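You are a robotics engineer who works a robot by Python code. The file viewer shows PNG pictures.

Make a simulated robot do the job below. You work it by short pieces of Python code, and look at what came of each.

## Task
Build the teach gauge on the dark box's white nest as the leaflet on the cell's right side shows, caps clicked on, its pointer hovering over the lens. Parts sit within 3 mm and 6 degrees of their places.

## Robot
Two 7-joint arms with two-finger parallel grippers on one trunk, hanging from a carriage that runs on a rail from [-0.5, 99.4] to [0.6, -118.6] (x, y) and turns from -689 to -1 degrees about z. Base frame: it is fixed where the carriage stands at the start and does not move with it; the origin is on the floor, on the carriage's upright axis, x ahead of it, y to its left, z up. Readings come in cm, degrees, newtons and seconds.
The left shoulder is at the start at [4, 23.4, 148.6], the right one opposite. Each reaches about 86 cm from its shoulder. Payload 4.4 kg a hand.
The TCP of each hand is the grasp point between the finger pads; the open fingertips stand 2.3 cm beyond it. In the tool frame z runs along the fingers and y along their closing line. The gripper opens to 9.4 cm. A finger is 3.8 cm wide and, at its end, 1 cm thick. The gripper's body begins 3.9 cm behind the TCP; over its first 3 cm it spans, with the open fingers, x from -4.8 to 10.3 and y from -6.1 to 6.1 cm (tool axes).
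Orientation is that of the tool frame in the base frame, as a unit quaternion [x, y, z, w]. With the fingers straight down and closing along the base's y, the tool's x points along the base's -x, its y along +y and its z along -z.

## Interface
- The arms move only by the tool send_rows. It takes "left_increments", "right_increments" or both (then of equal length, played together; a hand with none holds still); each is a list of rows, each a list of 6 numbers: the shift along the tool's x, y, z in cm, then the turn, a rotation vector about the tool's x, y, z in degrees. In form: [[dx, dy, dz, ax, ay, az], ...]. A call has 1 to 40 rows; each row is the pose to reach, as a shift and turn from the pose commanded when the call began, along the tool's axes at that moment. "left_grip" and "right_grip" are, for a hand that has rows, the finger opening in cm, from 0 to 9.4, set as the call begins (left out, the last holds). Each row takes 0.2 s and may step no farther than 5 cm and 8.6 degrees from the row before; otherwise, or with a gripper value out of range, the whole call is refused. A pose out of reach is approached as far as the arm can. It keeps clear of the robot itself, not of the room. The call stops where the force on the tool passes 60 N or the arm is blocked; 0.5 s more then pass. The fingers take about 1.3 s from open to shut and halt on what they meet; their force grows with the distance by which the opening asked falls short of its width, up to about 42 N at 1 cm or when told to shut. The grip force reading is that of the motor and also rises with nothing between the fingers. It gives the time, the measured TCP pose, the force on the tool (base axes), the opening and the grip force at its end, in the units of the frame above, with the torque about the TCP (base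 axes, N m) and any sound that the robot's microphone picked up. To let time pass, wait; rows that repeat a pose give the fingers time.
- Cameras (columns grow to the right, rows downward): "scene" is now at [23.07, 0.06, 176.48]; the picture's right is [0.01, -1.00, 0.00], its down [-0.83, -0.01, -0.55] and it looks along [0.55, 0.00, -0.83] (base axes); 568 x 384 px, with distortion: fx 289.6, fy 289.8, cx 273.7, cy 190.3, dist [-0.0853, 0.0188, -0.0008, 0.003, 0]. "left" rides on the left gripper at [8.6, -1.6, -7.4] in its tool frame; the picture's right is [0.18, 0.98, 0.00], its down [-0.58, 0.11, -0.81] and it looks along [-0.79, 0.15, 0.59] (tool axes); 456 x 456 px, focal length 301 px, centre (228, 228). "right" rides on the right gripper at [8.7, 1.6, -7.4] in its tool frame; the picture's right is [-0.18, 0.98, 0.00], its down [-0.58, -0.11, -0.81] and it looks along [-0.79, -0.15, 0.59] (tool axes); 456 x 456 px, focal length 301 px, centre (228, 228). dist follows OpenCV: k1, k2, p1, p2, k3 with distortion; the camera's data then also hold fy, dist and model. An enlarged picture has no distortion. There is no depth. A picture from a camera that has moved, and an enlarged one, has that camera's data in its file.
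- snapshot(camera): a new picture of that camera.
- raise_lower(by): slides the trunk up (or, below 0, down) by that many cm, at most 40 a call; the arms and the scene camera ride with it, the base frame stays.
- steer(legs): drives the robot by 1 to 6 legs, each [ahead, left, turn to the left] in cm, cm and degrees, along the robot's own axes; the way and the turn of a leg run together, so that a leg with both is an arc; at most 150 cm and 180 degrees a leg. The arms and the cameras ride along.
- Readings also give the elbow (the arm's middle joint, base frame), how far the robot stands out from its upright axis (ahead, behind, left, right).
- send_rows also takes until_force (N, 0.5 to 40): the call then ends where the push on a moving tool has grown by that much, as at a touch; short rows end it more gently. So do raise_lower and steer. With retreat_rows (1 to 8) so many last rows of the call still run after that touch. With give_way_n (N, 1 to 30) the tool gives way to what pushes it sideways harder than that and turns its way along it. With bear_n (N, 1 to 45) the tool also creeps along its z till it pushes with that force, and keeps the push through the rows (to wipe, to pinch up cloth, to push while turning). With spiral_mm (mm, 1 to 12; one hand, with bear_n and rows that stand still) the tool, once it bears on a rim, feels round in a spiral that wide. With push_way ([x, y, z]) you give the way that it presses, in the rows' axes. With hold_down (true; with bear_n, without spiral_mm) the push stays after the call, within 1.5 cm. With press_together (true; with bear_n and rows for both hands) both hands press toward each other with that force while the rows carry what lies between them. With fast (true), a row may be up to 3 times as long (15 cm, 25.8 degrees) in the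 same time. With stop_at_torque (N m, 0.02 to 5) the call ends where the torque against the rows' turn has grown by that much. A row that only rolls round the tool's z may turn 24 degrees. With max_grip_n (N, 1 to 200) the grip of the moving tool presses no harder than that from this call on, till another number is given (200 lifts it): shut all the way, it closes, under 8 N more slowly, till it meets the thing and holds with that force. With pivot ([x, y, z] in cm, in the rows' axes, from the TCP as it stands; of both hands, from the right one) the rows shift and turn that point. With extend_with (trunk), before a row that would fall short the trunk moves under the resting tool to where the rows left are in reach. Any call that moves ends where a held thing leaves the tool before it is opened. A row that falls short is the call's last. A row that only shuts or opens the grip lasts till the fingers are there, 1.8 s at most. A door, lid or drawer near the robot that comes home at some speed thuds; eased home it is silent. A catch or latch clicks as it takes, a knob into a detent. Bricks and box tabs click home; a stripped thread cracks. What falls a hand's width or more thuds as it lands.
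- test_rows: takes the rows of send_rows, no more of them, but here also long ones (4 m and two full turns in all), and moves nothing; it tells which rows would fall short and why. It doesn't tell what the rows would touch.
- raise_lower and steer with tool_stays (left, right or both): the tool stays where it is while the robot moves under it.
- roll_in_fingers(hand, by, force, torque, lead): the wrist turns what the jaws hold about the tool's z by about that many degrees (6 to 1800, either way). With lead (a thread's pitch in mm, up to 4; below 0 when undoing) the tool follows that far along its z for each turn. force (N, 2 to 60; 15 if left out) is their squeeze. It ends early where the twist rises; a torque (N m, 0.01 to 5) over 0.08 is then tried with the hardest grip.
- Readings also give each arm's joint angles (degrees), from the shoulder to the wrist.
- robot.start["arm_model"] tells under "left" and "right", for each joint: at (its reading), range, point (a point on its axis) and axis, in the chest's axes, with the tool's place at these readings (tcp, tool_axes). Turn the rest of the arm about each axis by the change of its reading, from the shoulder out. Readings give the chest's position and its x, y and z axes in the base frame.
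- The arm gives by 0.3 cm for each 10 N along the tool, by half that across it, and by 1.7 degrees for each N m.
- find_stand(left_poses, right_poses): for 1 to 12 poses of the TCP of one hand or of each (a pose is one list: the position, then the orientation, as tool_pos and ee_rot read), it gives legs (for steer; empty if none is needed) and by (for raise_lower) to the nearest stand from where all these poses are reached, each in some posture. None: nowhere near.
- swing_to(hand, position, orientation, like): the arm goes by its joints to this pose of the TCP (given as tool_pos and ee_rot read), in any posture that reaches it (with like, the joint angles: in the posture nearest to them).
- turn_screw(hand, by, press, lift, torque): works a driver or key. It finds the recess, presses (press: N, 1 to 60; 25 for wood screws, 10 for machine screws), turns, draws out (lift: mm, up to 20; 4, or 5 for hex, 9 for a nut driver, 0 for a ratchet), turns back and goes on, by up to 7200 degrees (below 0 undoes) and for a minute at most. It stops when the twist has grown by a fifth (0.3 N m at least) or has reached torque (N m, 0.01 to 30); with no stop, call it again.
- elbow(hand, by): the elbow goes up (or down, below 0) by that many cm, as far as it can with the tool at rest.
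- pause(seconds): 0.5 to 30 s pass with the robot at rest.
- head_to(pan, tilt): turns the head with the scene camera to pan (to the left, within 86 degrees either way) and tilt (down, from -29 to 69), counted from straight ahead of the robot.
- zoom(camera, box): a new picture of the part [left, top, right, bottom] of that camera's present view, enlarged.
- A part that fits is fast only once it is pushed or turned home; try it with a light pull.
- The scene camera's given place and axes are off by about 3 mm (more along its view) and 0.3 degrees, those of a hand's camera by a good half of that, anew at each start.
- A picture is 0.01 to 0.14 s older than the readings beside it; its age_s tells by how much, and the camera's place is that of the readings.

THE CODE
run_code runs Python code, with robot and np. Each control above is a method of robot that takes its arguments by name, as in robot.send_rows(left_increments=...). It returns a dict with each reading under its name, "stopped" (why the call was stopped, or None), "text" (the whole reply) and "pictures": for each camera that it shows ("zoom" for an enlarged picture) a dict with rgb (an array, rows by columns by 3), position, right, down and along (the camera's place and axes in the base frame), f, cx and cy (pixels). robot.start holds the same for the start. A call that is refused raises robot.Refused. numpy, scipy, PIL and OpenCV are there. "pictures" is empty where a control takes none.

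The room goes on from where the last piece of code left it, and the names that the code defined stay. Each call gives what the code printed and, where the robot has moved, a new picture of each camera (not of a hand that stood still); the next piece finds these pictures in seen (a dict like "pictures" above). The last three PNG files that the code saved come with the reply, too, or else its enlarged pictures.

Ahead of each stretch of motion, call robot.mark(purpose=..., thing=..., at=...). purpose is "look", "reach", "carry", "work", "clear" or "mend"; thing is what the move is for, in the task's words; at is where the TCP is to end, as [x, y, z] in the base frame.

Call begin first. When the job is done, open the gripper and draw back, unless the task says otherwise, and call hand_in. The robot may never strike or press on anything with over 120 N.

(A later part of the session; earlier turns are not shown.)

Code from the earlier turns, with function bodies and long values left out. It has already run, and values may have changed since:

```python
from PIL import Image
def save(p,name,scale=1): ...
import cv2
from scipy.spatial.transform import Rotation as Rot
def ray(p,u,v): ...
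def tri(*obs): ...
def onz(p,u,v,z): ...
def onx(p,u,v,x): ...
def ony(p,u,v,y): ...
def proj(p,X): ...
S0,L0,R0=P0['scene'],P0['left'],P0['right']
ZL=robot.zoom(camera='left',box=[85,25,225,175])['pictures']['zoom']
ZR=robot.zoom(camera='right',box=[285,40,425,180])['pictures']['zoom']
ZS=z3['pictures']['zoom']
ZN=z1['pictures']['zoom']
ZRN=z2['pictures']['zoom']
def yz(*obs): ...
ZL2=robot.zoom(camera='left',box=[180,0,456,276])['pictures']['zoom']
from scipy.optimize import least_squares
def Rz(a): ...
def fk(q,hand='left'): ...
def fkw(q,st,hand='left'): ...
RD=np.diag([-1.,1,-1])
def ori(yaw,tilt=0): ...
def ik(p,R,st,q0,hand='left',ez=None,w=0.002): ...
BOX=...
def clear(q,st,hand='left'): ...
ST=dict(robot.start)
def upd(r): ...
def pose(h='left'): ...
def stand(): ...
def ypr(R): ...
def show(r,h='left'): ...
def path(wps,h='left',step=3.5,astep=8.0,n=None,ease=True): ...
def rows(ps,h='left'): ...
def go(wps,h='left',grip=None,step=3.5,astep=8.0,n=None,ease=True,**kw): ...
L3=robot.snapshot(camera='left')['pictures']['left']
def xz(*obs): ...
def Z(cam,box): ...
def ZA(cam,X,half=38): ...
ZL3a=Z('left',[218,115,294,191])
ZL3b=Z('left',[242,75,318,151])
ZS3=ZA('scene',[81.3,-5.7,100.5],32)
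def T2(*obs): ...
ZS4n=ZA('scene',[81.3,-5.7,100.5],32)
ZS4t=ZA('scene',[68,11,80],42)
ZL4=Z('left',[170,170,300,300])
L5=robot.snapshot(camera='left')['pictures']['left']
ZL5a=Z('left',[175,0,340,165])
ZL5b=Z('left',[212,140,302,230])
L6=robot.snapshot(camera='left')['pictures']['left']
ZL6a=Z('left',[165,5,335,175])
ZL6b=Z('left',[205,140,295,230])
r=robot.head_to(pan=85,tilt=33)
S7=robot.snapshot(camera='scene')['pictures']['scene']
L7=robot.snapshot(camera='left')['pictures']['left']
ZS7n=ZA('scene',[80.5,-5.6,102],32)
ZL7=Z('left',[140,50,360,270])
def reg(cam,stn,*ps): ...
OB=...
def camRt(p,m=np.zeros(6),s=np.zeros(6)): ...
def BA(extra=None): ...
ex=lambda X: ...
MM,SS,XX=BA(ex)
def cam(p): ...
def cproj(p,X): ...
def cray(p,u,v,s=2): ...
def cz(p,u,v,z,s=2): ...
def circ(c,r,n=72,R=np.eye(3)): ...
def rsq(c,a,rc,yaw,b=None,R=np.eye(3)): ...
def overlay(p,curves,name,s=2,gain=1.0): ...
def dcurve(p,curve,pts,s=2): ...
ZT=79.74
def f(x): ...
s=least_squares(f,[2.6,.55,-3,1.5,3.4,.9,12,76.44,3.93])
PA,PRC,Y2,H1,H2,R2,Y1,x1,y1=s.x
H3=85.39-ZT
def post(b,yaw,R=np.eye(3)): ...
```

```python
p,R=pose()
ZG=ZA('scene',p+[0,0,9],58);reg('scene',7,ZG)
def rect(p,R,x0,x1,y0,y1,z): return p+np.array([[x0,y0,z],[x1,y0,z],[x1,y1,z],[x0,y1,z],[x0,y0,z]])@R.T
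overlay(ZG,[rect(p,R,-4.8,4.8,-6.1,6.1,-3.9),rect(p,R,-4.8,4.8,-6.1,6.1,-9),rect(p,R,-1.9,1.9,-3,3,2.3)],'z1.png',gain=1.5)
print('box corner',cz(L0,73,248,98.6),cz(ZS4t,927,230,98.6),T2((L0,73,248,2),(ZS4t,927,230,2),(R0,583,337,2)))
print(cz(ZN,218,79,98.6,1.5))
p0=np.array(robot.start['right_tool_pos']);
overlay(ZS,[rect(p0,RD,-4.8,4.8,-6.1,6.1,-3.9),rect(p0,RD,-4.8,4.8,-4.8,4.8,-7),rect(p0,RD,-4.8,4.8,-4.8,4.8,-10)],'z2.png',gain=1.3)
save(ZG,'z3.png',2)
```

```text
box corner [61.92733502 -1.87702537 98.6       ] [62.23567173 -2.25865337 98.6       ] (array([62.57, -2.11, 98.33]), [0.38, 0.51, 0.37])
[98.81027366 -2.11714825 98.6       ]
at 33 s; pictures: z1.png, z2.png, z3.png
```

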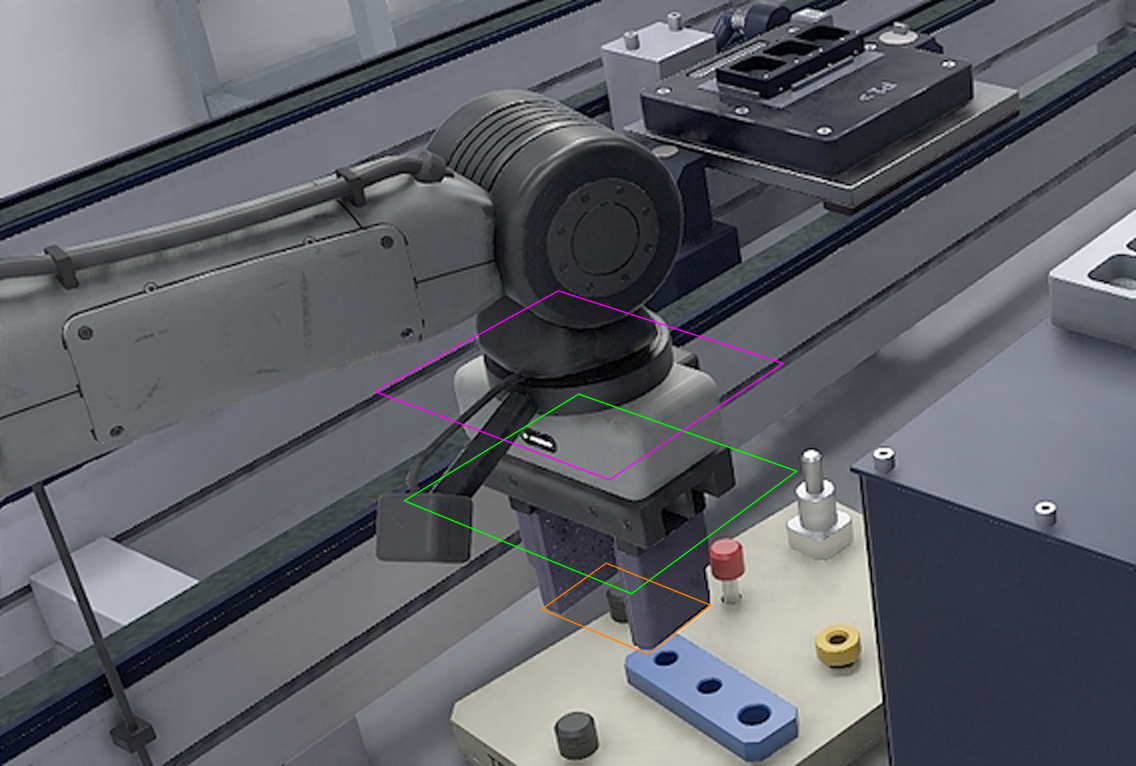

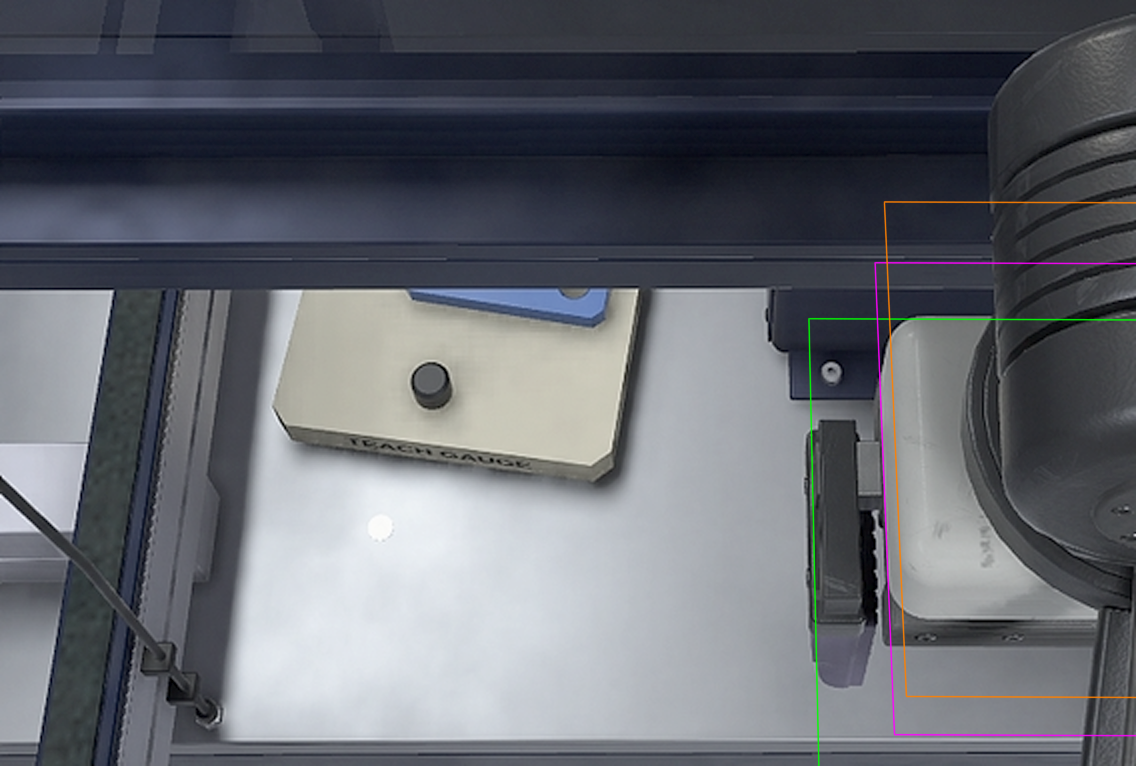

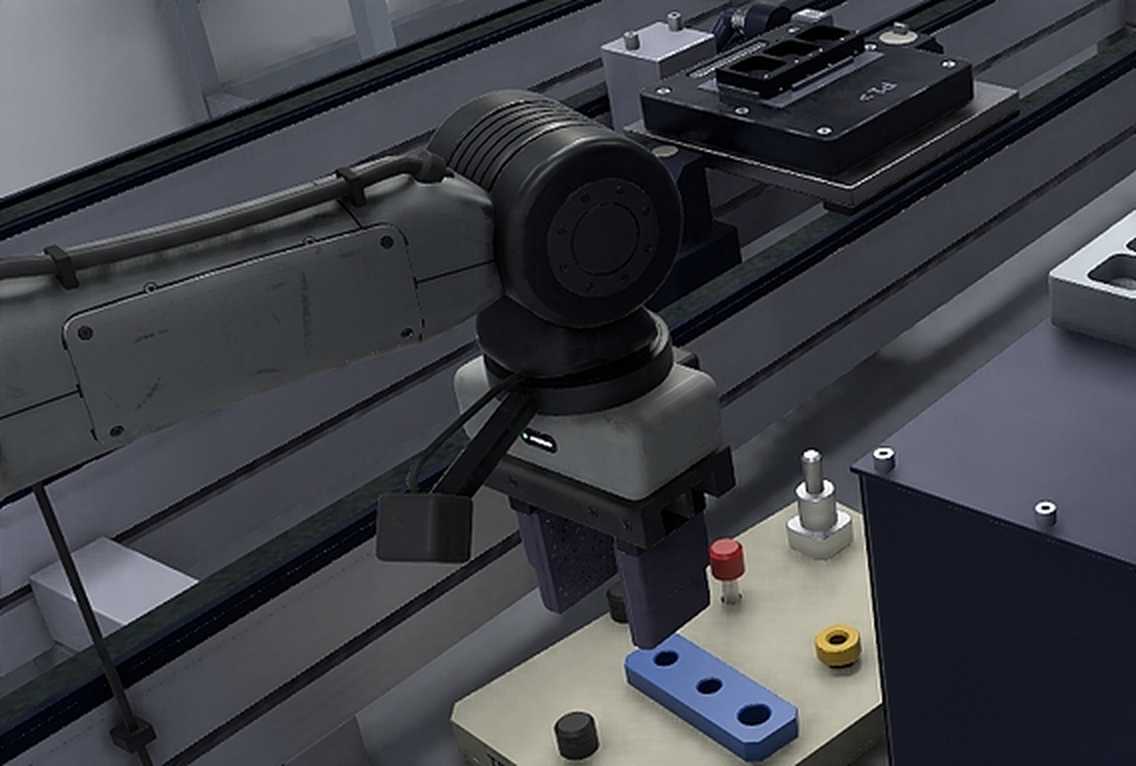

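```python
BOX['box']=([62.2,-17,76],[100,-2.1,98.7])
NS=[10]
def look(Xh=None,hh=70,Xs=None,hs=32):
    NS[0]+=1;out=[]
    if Xh is not None:
        a=ZA('left',Xh,hh);reg('left',NS[0],a);a['tool']=pose();out.append(a)
    if Xs is not None:
        b=ZA('scene',Xs,hs);reg('scene',NS[0],b);b['tool']=pose();out.append(b)
    return out
def fkp(): return fkw(np.array(ST['left_joint angles']),[0.18,-33.93,106.6,-54.3])[0].round(2)
print(pose()[0],fkp())
robot.mark(purpose='reach',thing='first post',at=[76.45,3.93,84.2])
r=go([([68,5.2,91.5],ori(0)),([76.45,3.95,89],ori(0))],step=2.5)
print(fkp())
A1,=look([76.45,3.93,82.5],75)
overlay(A1,post([76.45,3.93,ZT],17),'z1.png')
```

```text
[59.41  8.7  91.91] [59.54  8.45 92.02]
t 35.2 stopped None | pos [76.43  4.01 89.05] ypr [0.   0.11 0.  ] F [0.0, -0.9, 0.6] M [0.01, 0.01, -0.01] w 3.95 gf 0.1
  q [83.4, 112.2, -90.3, 68.6, 94.7, -85.2, 10.3] el [43.86, 6.69, 107.94] stand [0.18, -33.95, 106.61, -54.3] [(3.2, 'box', 'wr'), (9.7, 'cable', 'el')]
  > left joints allow a turn about the tool's z of: [180.0, -160.0]
[76.53  3.67 89.06]
at 35 s; pictures: scene, left, z1.png
```

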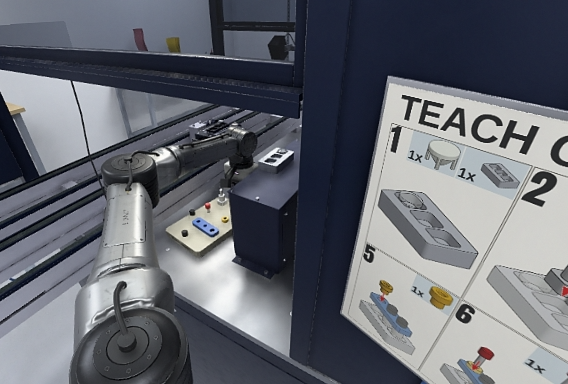

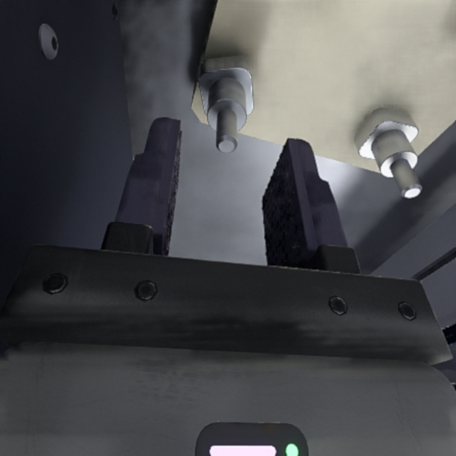

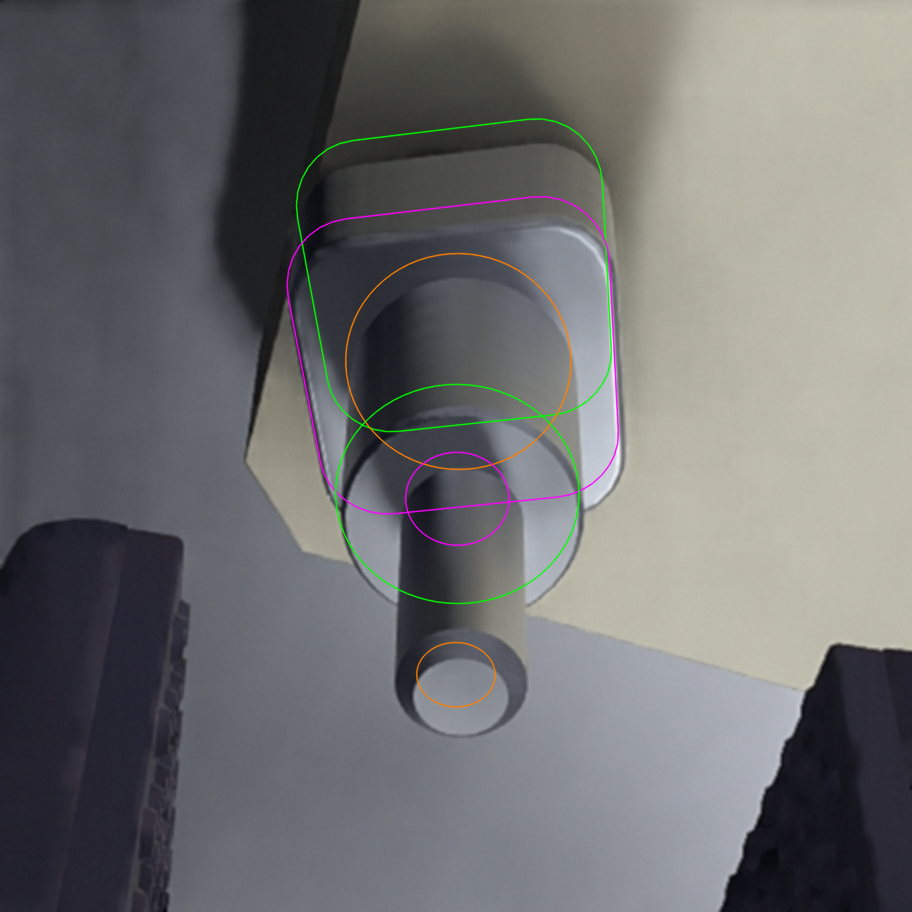

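```python
A1b=ZA('left',[77.66,14.25,82.8],70);reg('left',NS[0],A1b)
save(A1,'z1.png',2);save(A1b,'z2.png',2)
AF=Z('left',[140,90,320,270]);reg('left',NS[0],AF)
p,R=pose();w=ST['left_width']/2
def pad(p,R,y): return p+np.array([[1.9,y,-2.3],[1.9,y,2.3],[-1.9,y,2.3],[-1.9,y,-2.3]])@R.T
overlay(AF,[pad(p,R,w),pad(p,R,-w)],'z3.png',gain=1.6)
```

```text
at 35 s; pictures: z1.png, z2.png, z3.png
```

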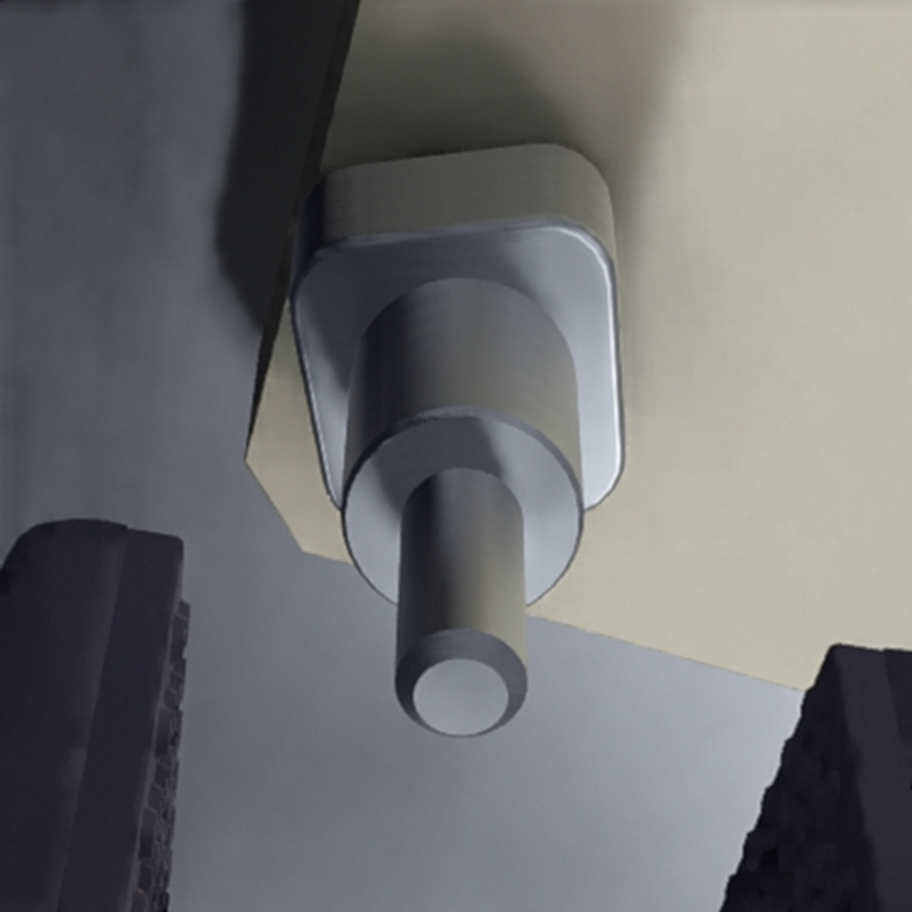

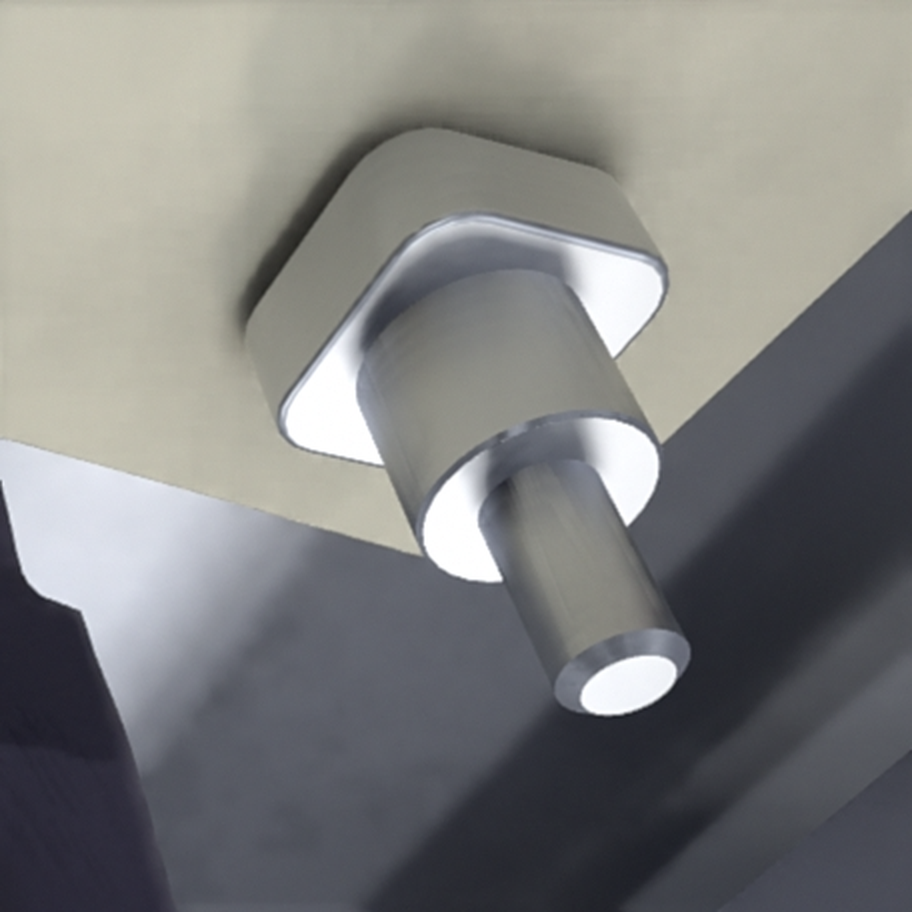

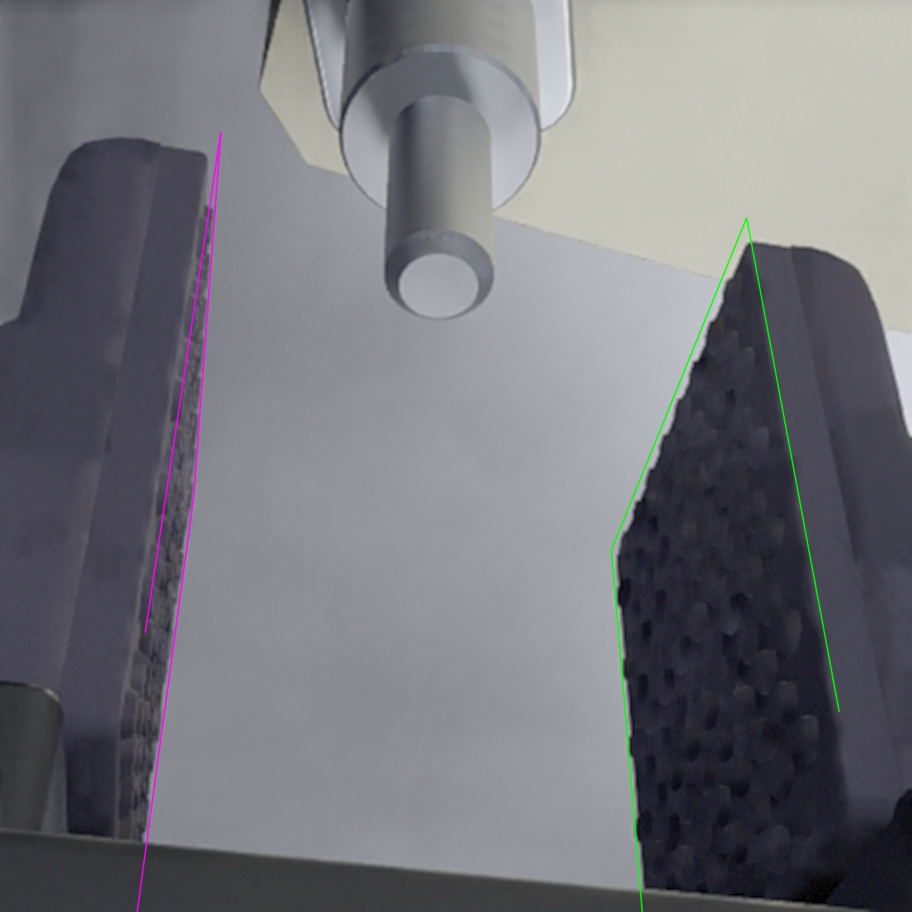

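```python
OB['post1'].append((A1,461,697,2));OB['post2'].append((A1b,628,685,2))
MM,SS,XX=BA(ex);print(MM['left'].round(2),SS[A1['stn']].round(2),{k:XX[k].round(2) for k in ['post1','post2','corner','p2','p3']})
E1=dict(b=[(350,164),(450,153),(540,143),(580,156),(606,188)],
 t=[(360,235),(450,226),(540,218),(585,230),(613,268),(619,360),(625,455),(612,494),(590,509),(291,300),(305,260),(308,395),(327,492)],
 cb=[(460,278),(400,296),(365,335),(520,292),(562,335)],
 ct=[(342,520),(584,518),(355,568),(380,595),(565,575),(540,598),(460,408),(400,426),(530,427)],
 pb=[(460,468),(420,484),(505,484)],
 pt=[(413,697),(509,697),(461,659),(461,735)],pc=[(395,682),(527,685),(461,629)])
E2=dict(b=[(430,127),(520,148),(595,167),(370,153),(310,232),(255,308)],
 t=[(470,212),(560,230),(640,250),(668,280),(650,320),(620,353),(410,237),(345,320),(278,420),(300,448),(375,463)],
 cb=[(520,269),(450,283),(395,320),(362,365)],
 ct=[(419,530),(660,470),(480,580),(440,569),(645,503),(590,411),(510,428),(450,470)],
 pb=[(565,460),(520,470),(485,500)],pt=[(580,697),(677,673),(610,715),(650,656)],pc=[(554,692),(691,655),(655,628)])
def perr(p,E,b,yaw,D,R=np.eye(3)):
    a,rc,h1,h2,h3,r2,r3,r4,ch=D;b=np.array(b,float);z=R[:,2];e=[]
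    C=dict(b=lambda:rsq(b+z*.05,a,rc,yaw,R=R),t=lambda:rsq(b+z*(h1-.05),a,rc,yaw,R=R),cb=lambda:circ(b+z*h1,r2,R=R),ct=lambda:circ(b+z*(h2-.04),r2,R=R),pb=lambda:circ(b+z*h2,r3,R=R),pt=lambda:circ(b+z*h3,r4,R=R),pc=lambda:circ(b+z*(h3-ch),r3,R=R))
    for k,v in E.items(): e+=list(dcurve(p,C[k](),v))
    return e
def f(x):
    D=x[:9];zt=XX['post1'][2]-D[4]
    return perr(A1,E1,[x[9],x[10],zt],x[11],D)+perr(A1b,E2,[x[12],x[13],zt],x[14],D)
s=least_squares(f,[2.73,.6,1.4,3.4,5.6,1,.5,.35,.2,76.6,3.95,17,77.7,14.25,-4]);print(s.x.round(3),np.abs(s.fun).max(),s.fun.std())
PD=s.x[:9]
print('post rel tool',np.array([s.x[9],s.x[10],XX['post1'][2]-PD[4]])-SS[A1['stn']][:3]-pose()[0])
```

```text
cost 22.916594569904085 232 126
[ 0.03 -0.   -0.02 -0.03 -0.07 -0.16] [-0.06 -0.03 -0.04 -0.01  0.02 -0.  ] {'post1': array([76.53,  3.97, 85.38]), 'post2': array([77.72, 14.29, 85.38]), 'corner': array([55.7 ,  5.99, 79.73]), 'p2': array([ 80.32,  -5.57, 101.45]), 'p3': array([ 77.09,  -5.59, 101.46])}
[ 2.777  0.599  1.405  3.419  5.621  0.988  0.501  0.355  0.157 76.534
  3.972 16.537 77.725 14.307 -3.897] 2.560542475289966 1.0610818319937156
post rel tool [ 0.16242474 -0.00970373 -9.24627877]
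at 35 s; pictures: none, as the robot has not moved
```

```python
def by(d,yaw=0,**kw):
    p,R=pose();return go([(p+np.array(d,float),Rz(yaw)@R)],**kw)
def grip(w,**kw):
    r=robot.send_rows(left_increments=[[0,0,0,0,0,0]],left_grip=w,**kw);show(r);return r
def post(b,yaw,R=np.eye(3)):
    a,rc,h1,h2,h3,r2,r3,r4,ch=PD;b=np.array(b,float);z=R[:,2]
    return [rsq(b+z*.05,a,rc,yaw,R=R),rsq(b+z*(h1-.05),a,rc,yaw,R=R),circ(b+z*h1,r2,R=R),circ(b+z*(h2-.04),r2,R=R),circ(b+z*h2,r3,R=R),circ(b+z*h3,r4,R=R)]
r=by([0.16,0,-4.8],step=1.6)
assert r['stopped'] is None
r=grip(0)
A2,=look([76.53,3.97,82],75)
overlay(A2,post([76.534,3.972,79.76],16.5),'z1.png',gain=1.3)
```

```text
t 36.8 stopped None | pos [76.56  3.95 84.25] ypr [0. 0. 0.] F [-0.4, 0.0, -0.5] M [-0.01, -0.01, 0.0] w 3.95 gf 0.1
  q [86.4, 110.8, -99.8, 67.1, 96.4, -78.6, 9.6] el [44.6, 6.27, 106.53] stand [0.17, -33.95, 106.56, -54.3] [(0.5, 'box', 'wr'), (10.1, 'cable', 'el')]
  > left joints allow a turn about the tool's z of: [180.0, -160.0]
t 37.8 stopped None | pos [76.57  3.95 84.26] ypr [0. 0. 0.] F [0.5, 0.2, 0.2] M [0.01, -0.02, 0.02] w 1.87 gf 42.1
  q [86.4, 110.8, -99.8, 67.1, 96.4, -78.6, 9.6] el [44.6, 6.27, 106.53] stand [0.18, -33.95, 106.56, -54.3] [(0.5, 'box', 'wr'), (10.1, 'cable', 'el')]
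  > left_mean force: [-0.01, -0.06, 0.26]
  > right_mean force: [-0.08, 0.04, -0.34]
  > left joints allow a turn about the tool's z of: [180.0, -160.0]
at 38 s; pictures: scene, left, z1.png
```

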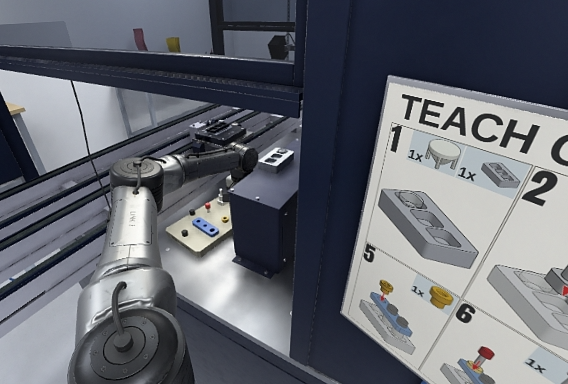

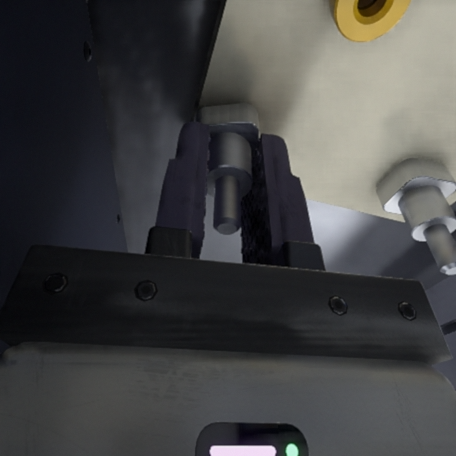

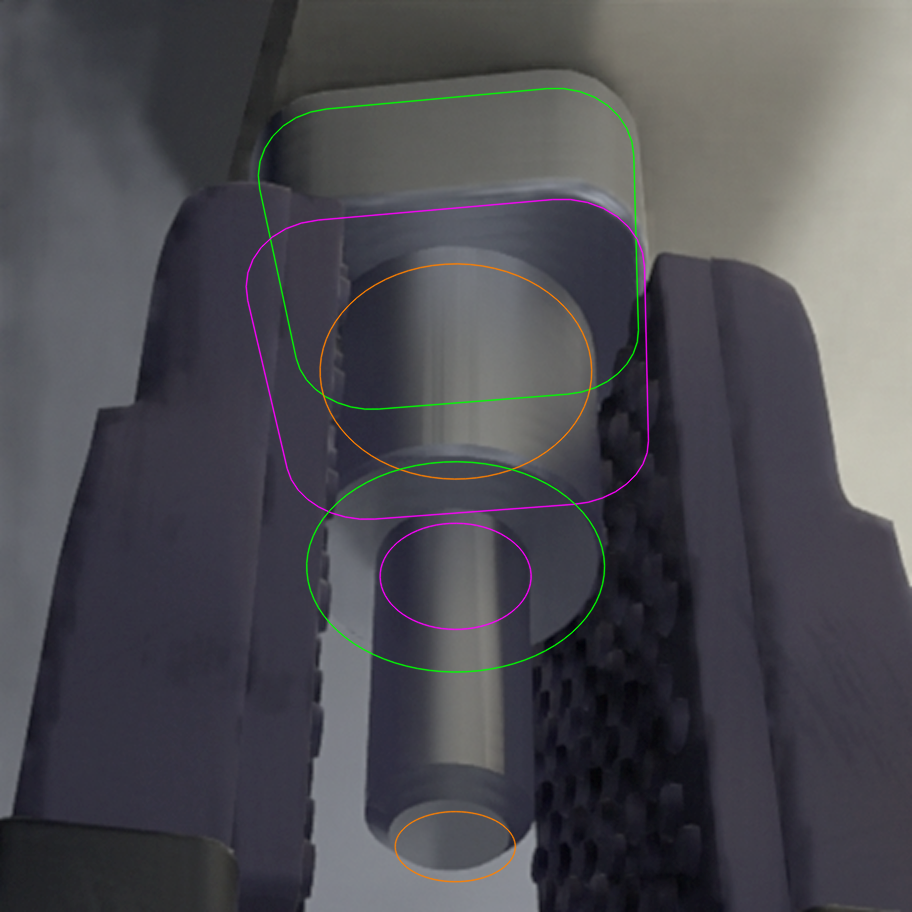

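```python
robot.mark(purpose='carry',thing='first post into nest pocket 2',at=[80.32,-5.57,104.7])
w=[([76.6,4.3,90],ori(0)),([77.0,4.2,101],ori(-4)),([78.2,1.8,107.6],ori(-10)),([80.32,-5.57,108.4],ori(-16.2))]
print(robot.test_rows(left_increments=rows(path(w,step=2.8)))['text'])
r=go(w,step=2.8)
A3,B3=look([78.9,-5.57,101.8],95,[80.3,-5.57,103],32)
p,R=pose()
cur=[rsq(XX['p3'],2.88,.65,0.3),rsq(XX['p2'],2.88,.65,0.3)]+post(p-[0,0,4.47],0.3)[:2]
overlay(A3,cur,'z1.png');save(A3,'z2.png',2);save(B3,'z3.png',2)
```

```text
every row is in reach
t 41.0 stopped None | pos [ 80.4   -5.67 108.38] ypr [-15.98   0.02   0.11] F [-0.5, -0.3, -0.4] M [0.0, 0.01, -0.01] w 1.87 gf 41.9
  q [30.9, 107.7, -25.5, 58.9, 99.8, -103.3, -0.3] el [49.15, 0.15, 116.67] stand [0.12, -33.87, 106.52, -54.3] [(2.9, 'bar', 'el'), (12.4, 'leaf1', 'sh')]
  > left joints allow a turn about the tool's z of: [170.0, -190.0]
at 41 s; pictures: scene, left, z1.png, z2.png, z3.png
```

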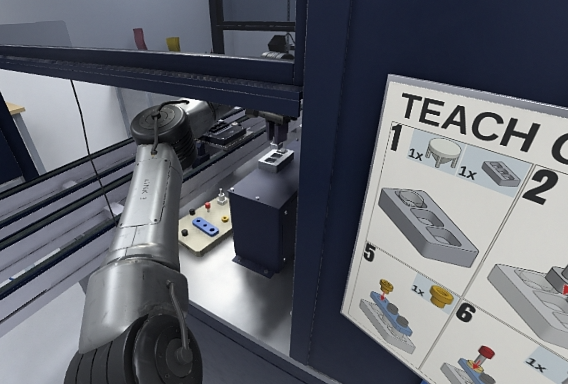

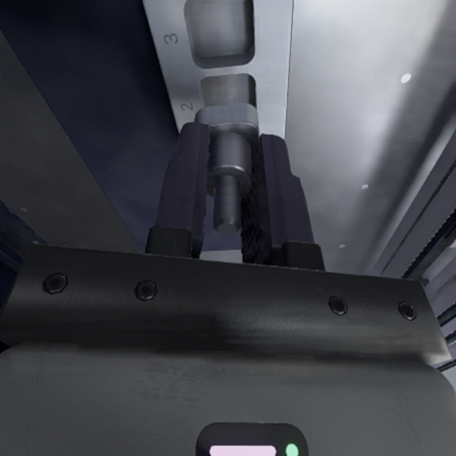

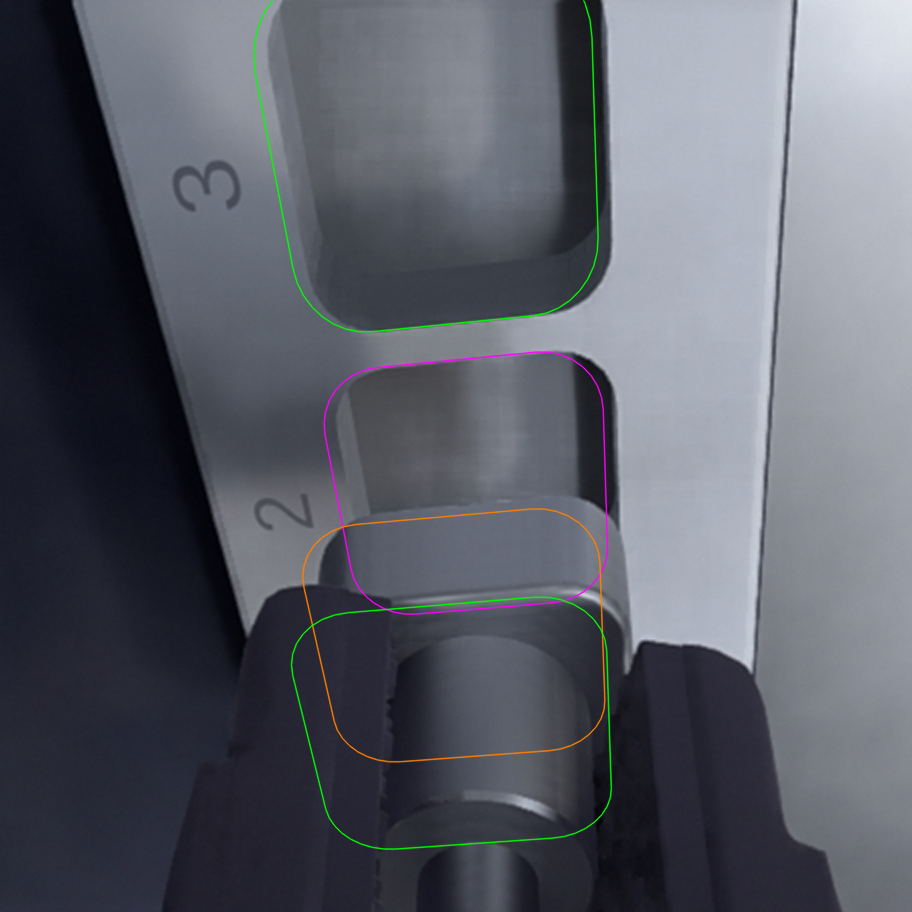

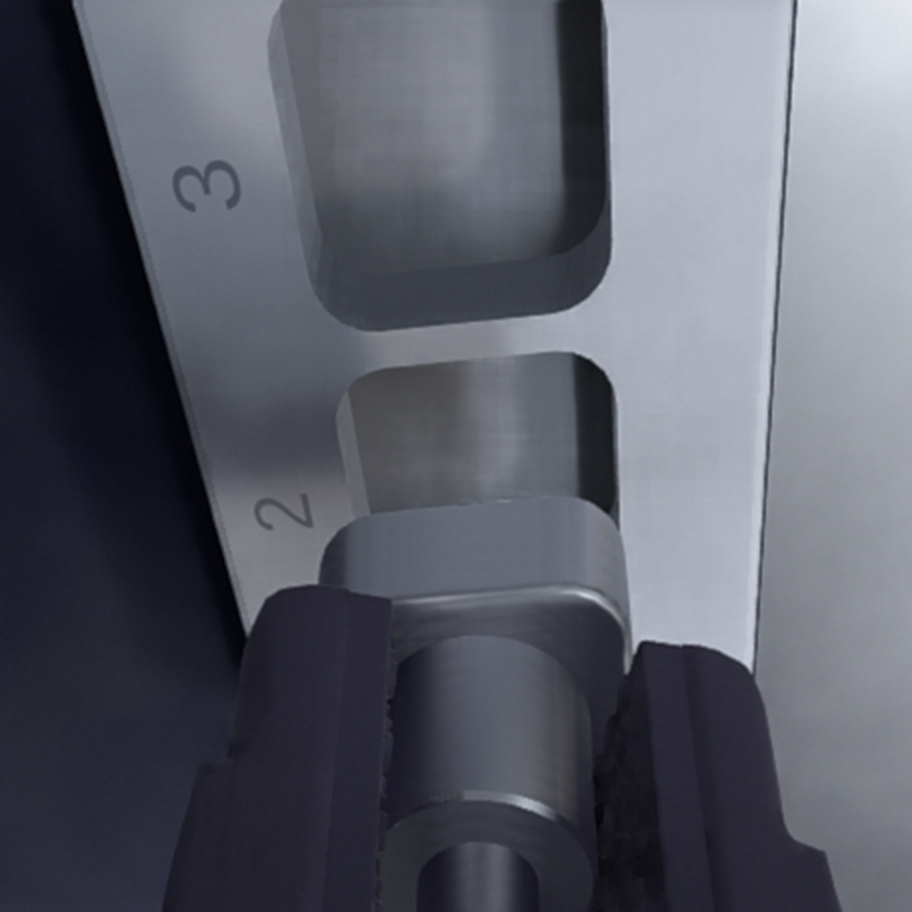

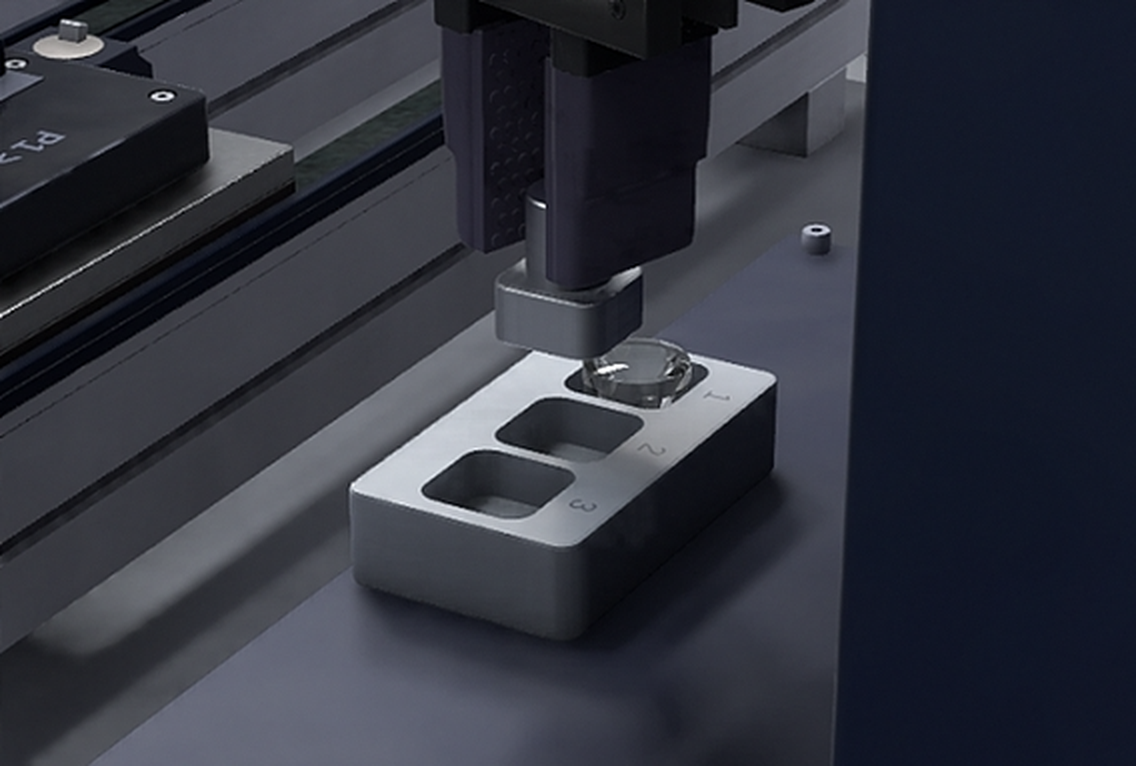

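```python
for a in (A1,A2,A3):
    p,R=a['tool'];print((R.T@(a['position']-p)).round(3),(R.T@a['along']).round(4),(R.T@a['right']).round(4))
print(robot.snapshot(camera='left').keys())
EA=dict(b=[(370,513),(450,504),(540,496),(580,497),(612,520),(335,535)],t=[(400,597),(480,590),(560,585),(600,591),(625,616)],cb=[(480,635),(420,648),(540,653),(575,688)],ct=[(480,791),(420,803),(550,809),(590,850)],pb=[(478,841),(435,855),(522,856)])
EB=dict(b=[(505,343),(540,351),(580,359),(605,355),(625,339),(641,325)],t=[(496,285),(520,295),(560,302),(590,305),(620,291),(643,272)])
NA={3:[(268,55),(283,160),(305,265),(330,317),(370,331),(450,324),(540,315),(590,295),(611,240),(609,130),(607,40)],2:[(336,425),(345,490),(355,380),(400,366),(480,358),(555,351),(598,368),(616,410),(619,500)]}
NB={3:[(421,492),(440,468),(480,449),(520,454),(560,462),(575,475),(555,499),(518,518),(470,511),(435,503)],2:[(496,435),(515,414),(550,397),(590,402),(630,410),(644,421),(625,443),(590,461),(545,454),(510,446)]}
def fitpost(A,B,EA,EB,NA,NB,k,yaw0=0.3):
    p,_=A['tool']
    def f(x):
        SS[B['stn']]=np.r_[x[12:15],0,0,0]
        Rt=Rot.from_rotvec(np.radians([x[4],x[5],0])).as_matrix()
        e=perr(A,EA,x[:3],x[3],PD,Rt)+perr(B,EB,x[:3],x[3],PD,Rt)
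        for P_,N in ((A,NA),(B,NB)):
            for j,pts in N.items(): e+=list(dcurve(P_,rsq(x[6:9]+Rz(x[9])@[(2-j)*x[15],0,0],x[10],x[11],x[9]),pts))
        return e+list(x[12:15]/0.15)+[x[4]/.5,x[5]/.5,(x[2]-(p[2]-4.47))/.08,(x[15]-3.25)/.03]
    s=least_squares(f,np.r_[p-[0,0,4.47],yaw0,0,0,XX['p2'],0.3,2.88,.65,0,0,0,3.25]);x=s.x;f(x)
    print('post',x[:6].round(3),'nest',x[6:12].round(3),'sc',x[12:].round(3),'rms',s.fun.std().round(2))
    tgt=x[6:9]+Rz(x[9])@[(2-k)*x[15],0,0];print('offset',(tgt-x[:3]).round(3),'dyaw',round(x[9]-x[3],2))
    return x,tgt-x[:3],x[9]-x[3]
x,d,dy=fitpost(A3,B3,EA,EB,NA,NB,2)
overlay(B3,post(x[:3],x[3])[:2]+[rsq(x[6:9],x[10],x[11],x[9])],'z1.png')
```

```text
[ 8.475 -1.57  -7.413] [-0.7923  0.1478  0.592 ] [ 0.182   0.9833 -0.0019]
[ 8.65 -1.62 -7.43] [-0.7913  0.15    0.5928] [ 0.1848  0.9828 -0.0021]
[ 8.669 -1.396 -7.41 ] [-0.7938  0.1476  0.59  ] [0.1845 0.9828 0.0024]
dict_keys(['stopped', 'text', 'taken', 'pictures'])
post [ 8.03030e+01 -5.46300e+00  1.03888e+02  3.75000e-01  1.20000e-01
 -2.00000e-03] nest [ 80.378  -5.456 101.382   0.33    2.914   0.645] sc [ 0.007  0.096 -0.111  3.263] rms 1.11
offset [ 0.076  0.007 -2.506] dyaw -0.05
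at 41 s; pictures: z1.png
```

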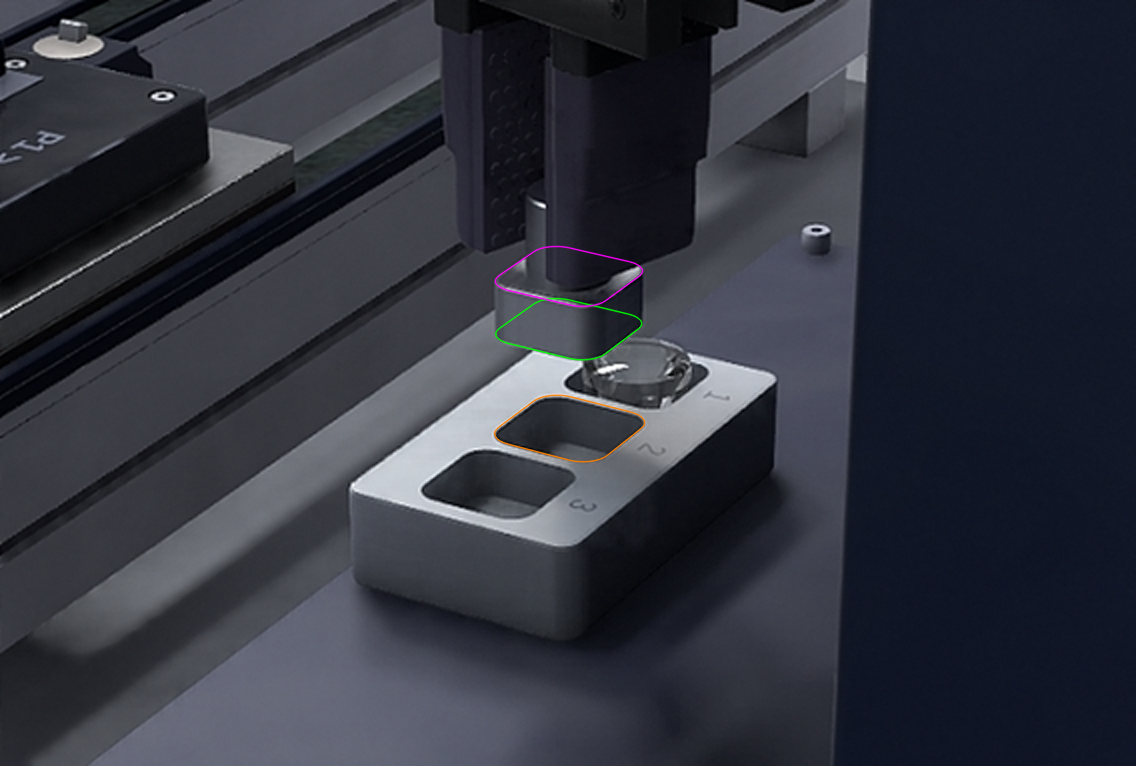

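```python
c3=x[6:9]+Rz(x[9])@[-x[15],0,0]
dep=least_squares(lambda h:dcurve(A3,rsq(c3-[0,0,h[0]],x[10],x[11],x[9]),[(450,265),(540,256),(590,232)]),[1.2]).x[0];print('depth',dep)
def down(dxy,free,total,yaw=0,force=4,fine=0.16,**kw):
    p,R=pose();ps=[];n=max(2,int(np.ceil(free/0.48)))
    for i in range(1,n+1):
        t=min(1,i/max(1,n-1));ps.append((p+np.r_[np.array(dxy[:2])*t,-free*i/n],Rz(yaw*t)@R))
    m=int(np.ceil((total-free)/fine))
    for i in range(1,m+1): ps.append((p+np.r_[dxy[:2],-(free+(total-free)*i/m)],Rz(yaw)@R))
    r=robot.send_rows(left_increments=rows(ps),until_force=force,**kw);show(r);print('  moved',(pose()[0]-p).round(2));return r
r=down(d,2.1,2.506+dep+0.12)
A4,B4=look([80.3,-5.57,102],75,[80.3,-5.57,103],32)
save(A4,'z1.png',2);save(B4,'z2.png',2)
```

```text
depth 1.2440256904438625
t 44.7 stopped None | pos [ 80.43  -5.59 104.67] ypr [-15.98  -0.11   0.02] F [-0.6, 0.4, 1.8] M [-0.02, 0.02, -0.04] w 1.87 gf 42.6
  q [37.3, 107.1, -35.8, 62.0, 100.9, -98.6, 0.8] el [48.99, 0.69, 115.37] stand [0.13, -33.86, 106.52, -54.3] [(4.1, 'bar', 'el'), (12.4, 'leaf1', 'sh')]
  > left joints allow a turn about the tool's z of: [170.0, -170.0]
  moved [ 0.03  0.08 -3.71]
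at 45 s; pictures: scene, left, z1.png, z2.png
```

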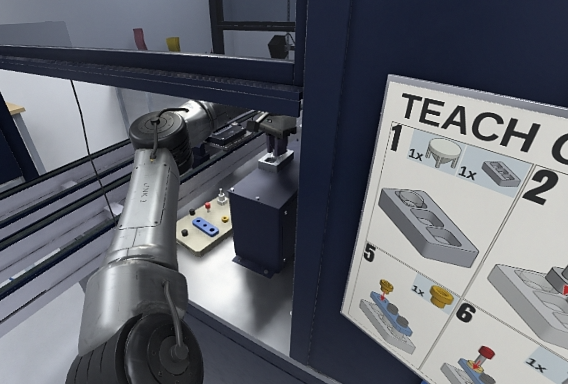

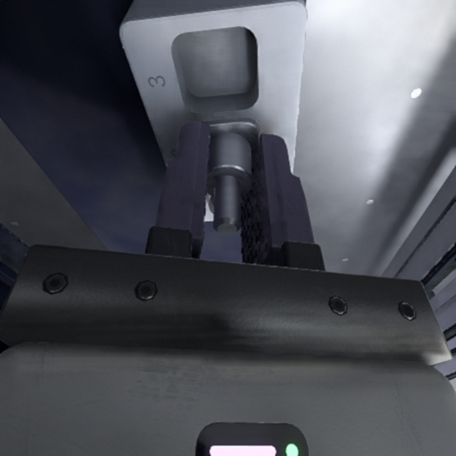

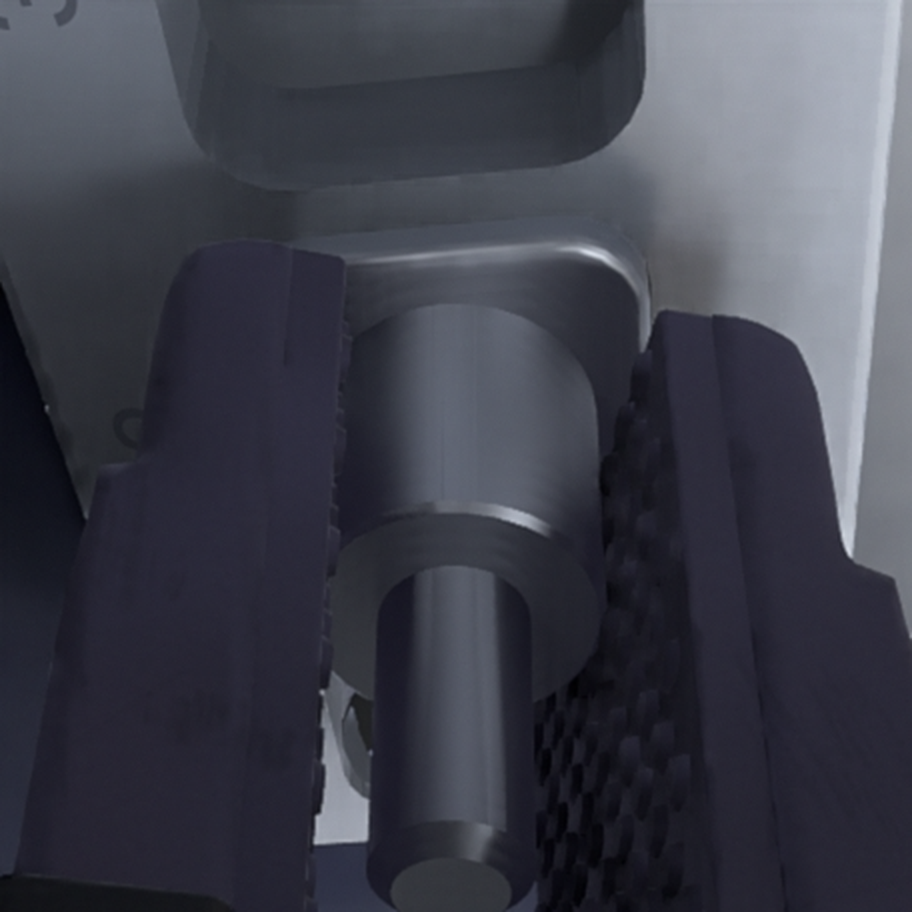

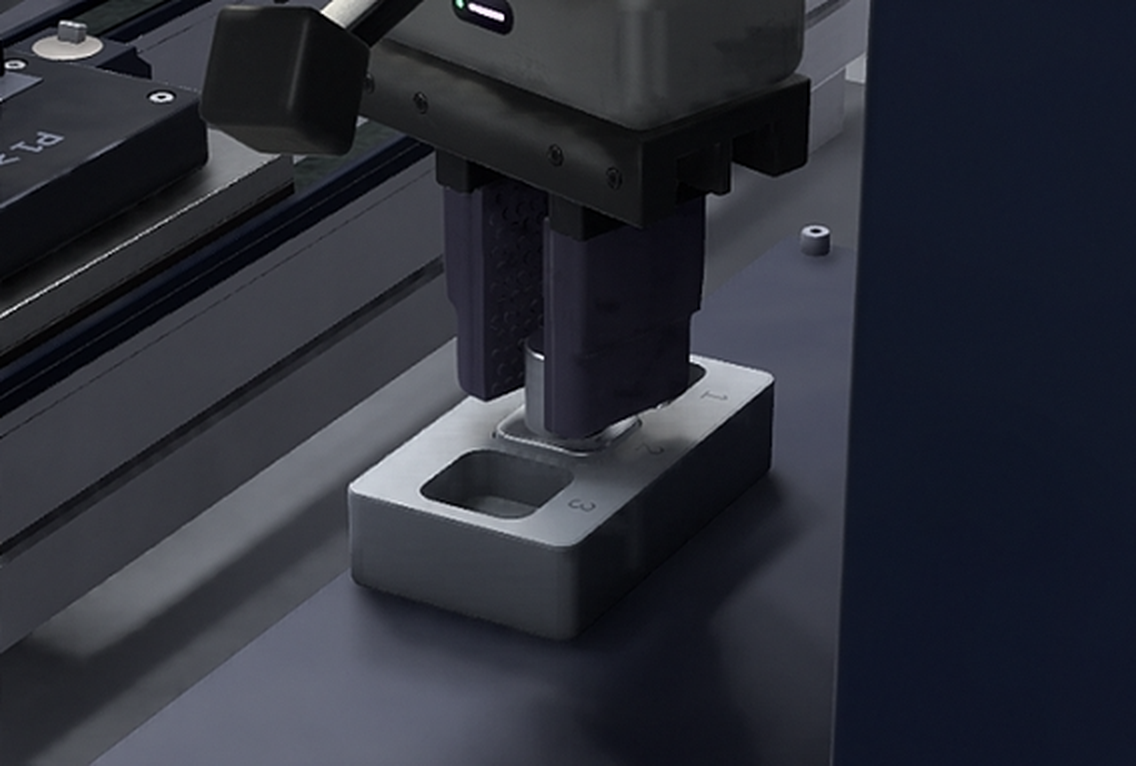

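```python
TP2=pose()[0].copy()
robot.mark(purpose='clear',thing='first post',at=[80.4,-5.6,109])
r=grip(4.0)
robot.mark(purpose='reach',thing='second post',at=[77.72,14.3,84.2])
w=[([80.4,-5.58,108.7],None),([80.2,-3.5,109.2],None),([79.6,2.5,108.3],ori(-13)),([78.2,11,99],ori(-7)),([77.72,14.3,89],ori(-3.9))]
print(robot.test_rows(left_increments=rows(path(w,step=2.8)))['text'])
print(np.array([p for p,_ in path(w,step=2.8)])[:8].round(2))
r=go(w,step=2.8)
A5,B5=look([77.72,14.3,82.5],75,[80.3,-5.57,103],32)
overlay(A5,post([77.72,14.3,79.76],-3.9),'z1.png');save(B5,'z2.png',2)
```

```text
t 45.7 stopped None | pos [ 80.39  -5.43 104.57] ypr [-15.98   0.     0.  ] F [-0.3, 0.8, -0.2] M [-0.01, 0.01, -0.05] w 4.06 gf 0.1
  q [37.4, 107.1, -36.0, 62.0, 100.9, -98.5, 0.8] el [48.99, 0.69, 115.37] stand [0.13, -33.86, 106.52, -54.3] [(4.1, 'bar', 'el'), (12.4, 'leaf1', 'sh')]
  > left_mean force: [0.25, -0.19, 0.72]
  > right_mean force: [-0.14, 0.12, -0.03]
  > left joints allow a turn about the tool's z of: [170.0, -170.0]
every row is in reach
[[ 80.4   -5.51 105.86]
 [ 80.4   -5.57 107.86]
 [ 80.29  -4.46 109.11]
 [ 80.01  -1.54 109.08]
 [ 79.75   1.24 108.62]
 [ 79.46   3.56 107.88]
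 [ 79.12   5.71 106.36]
 [ 78.78   7.68 104.22]]
t 49.1 stopped None | pos [77.85 14.09 88.85] ypr [-4.13  0.12  0.11] F [-0.1, 0.5, 1.0] M [0.01, 0.02, 0.0] w 4.06 gf 0.1
  q [66.4, 106.7, -90.3, 41.4, 111.7, -80.3, -17.2] el [47.28, 4.31, 109.37] stand [0.12, -33.87, 106.53, -54.3] [(9.9, 'bar', 'el'), (11.4, 'box', 'fa')]
  > left joints allow a turn about the tool's z of: [150.0, -190.0]
at 49 s; pictures: scene, left, z1.png, z2.png
```

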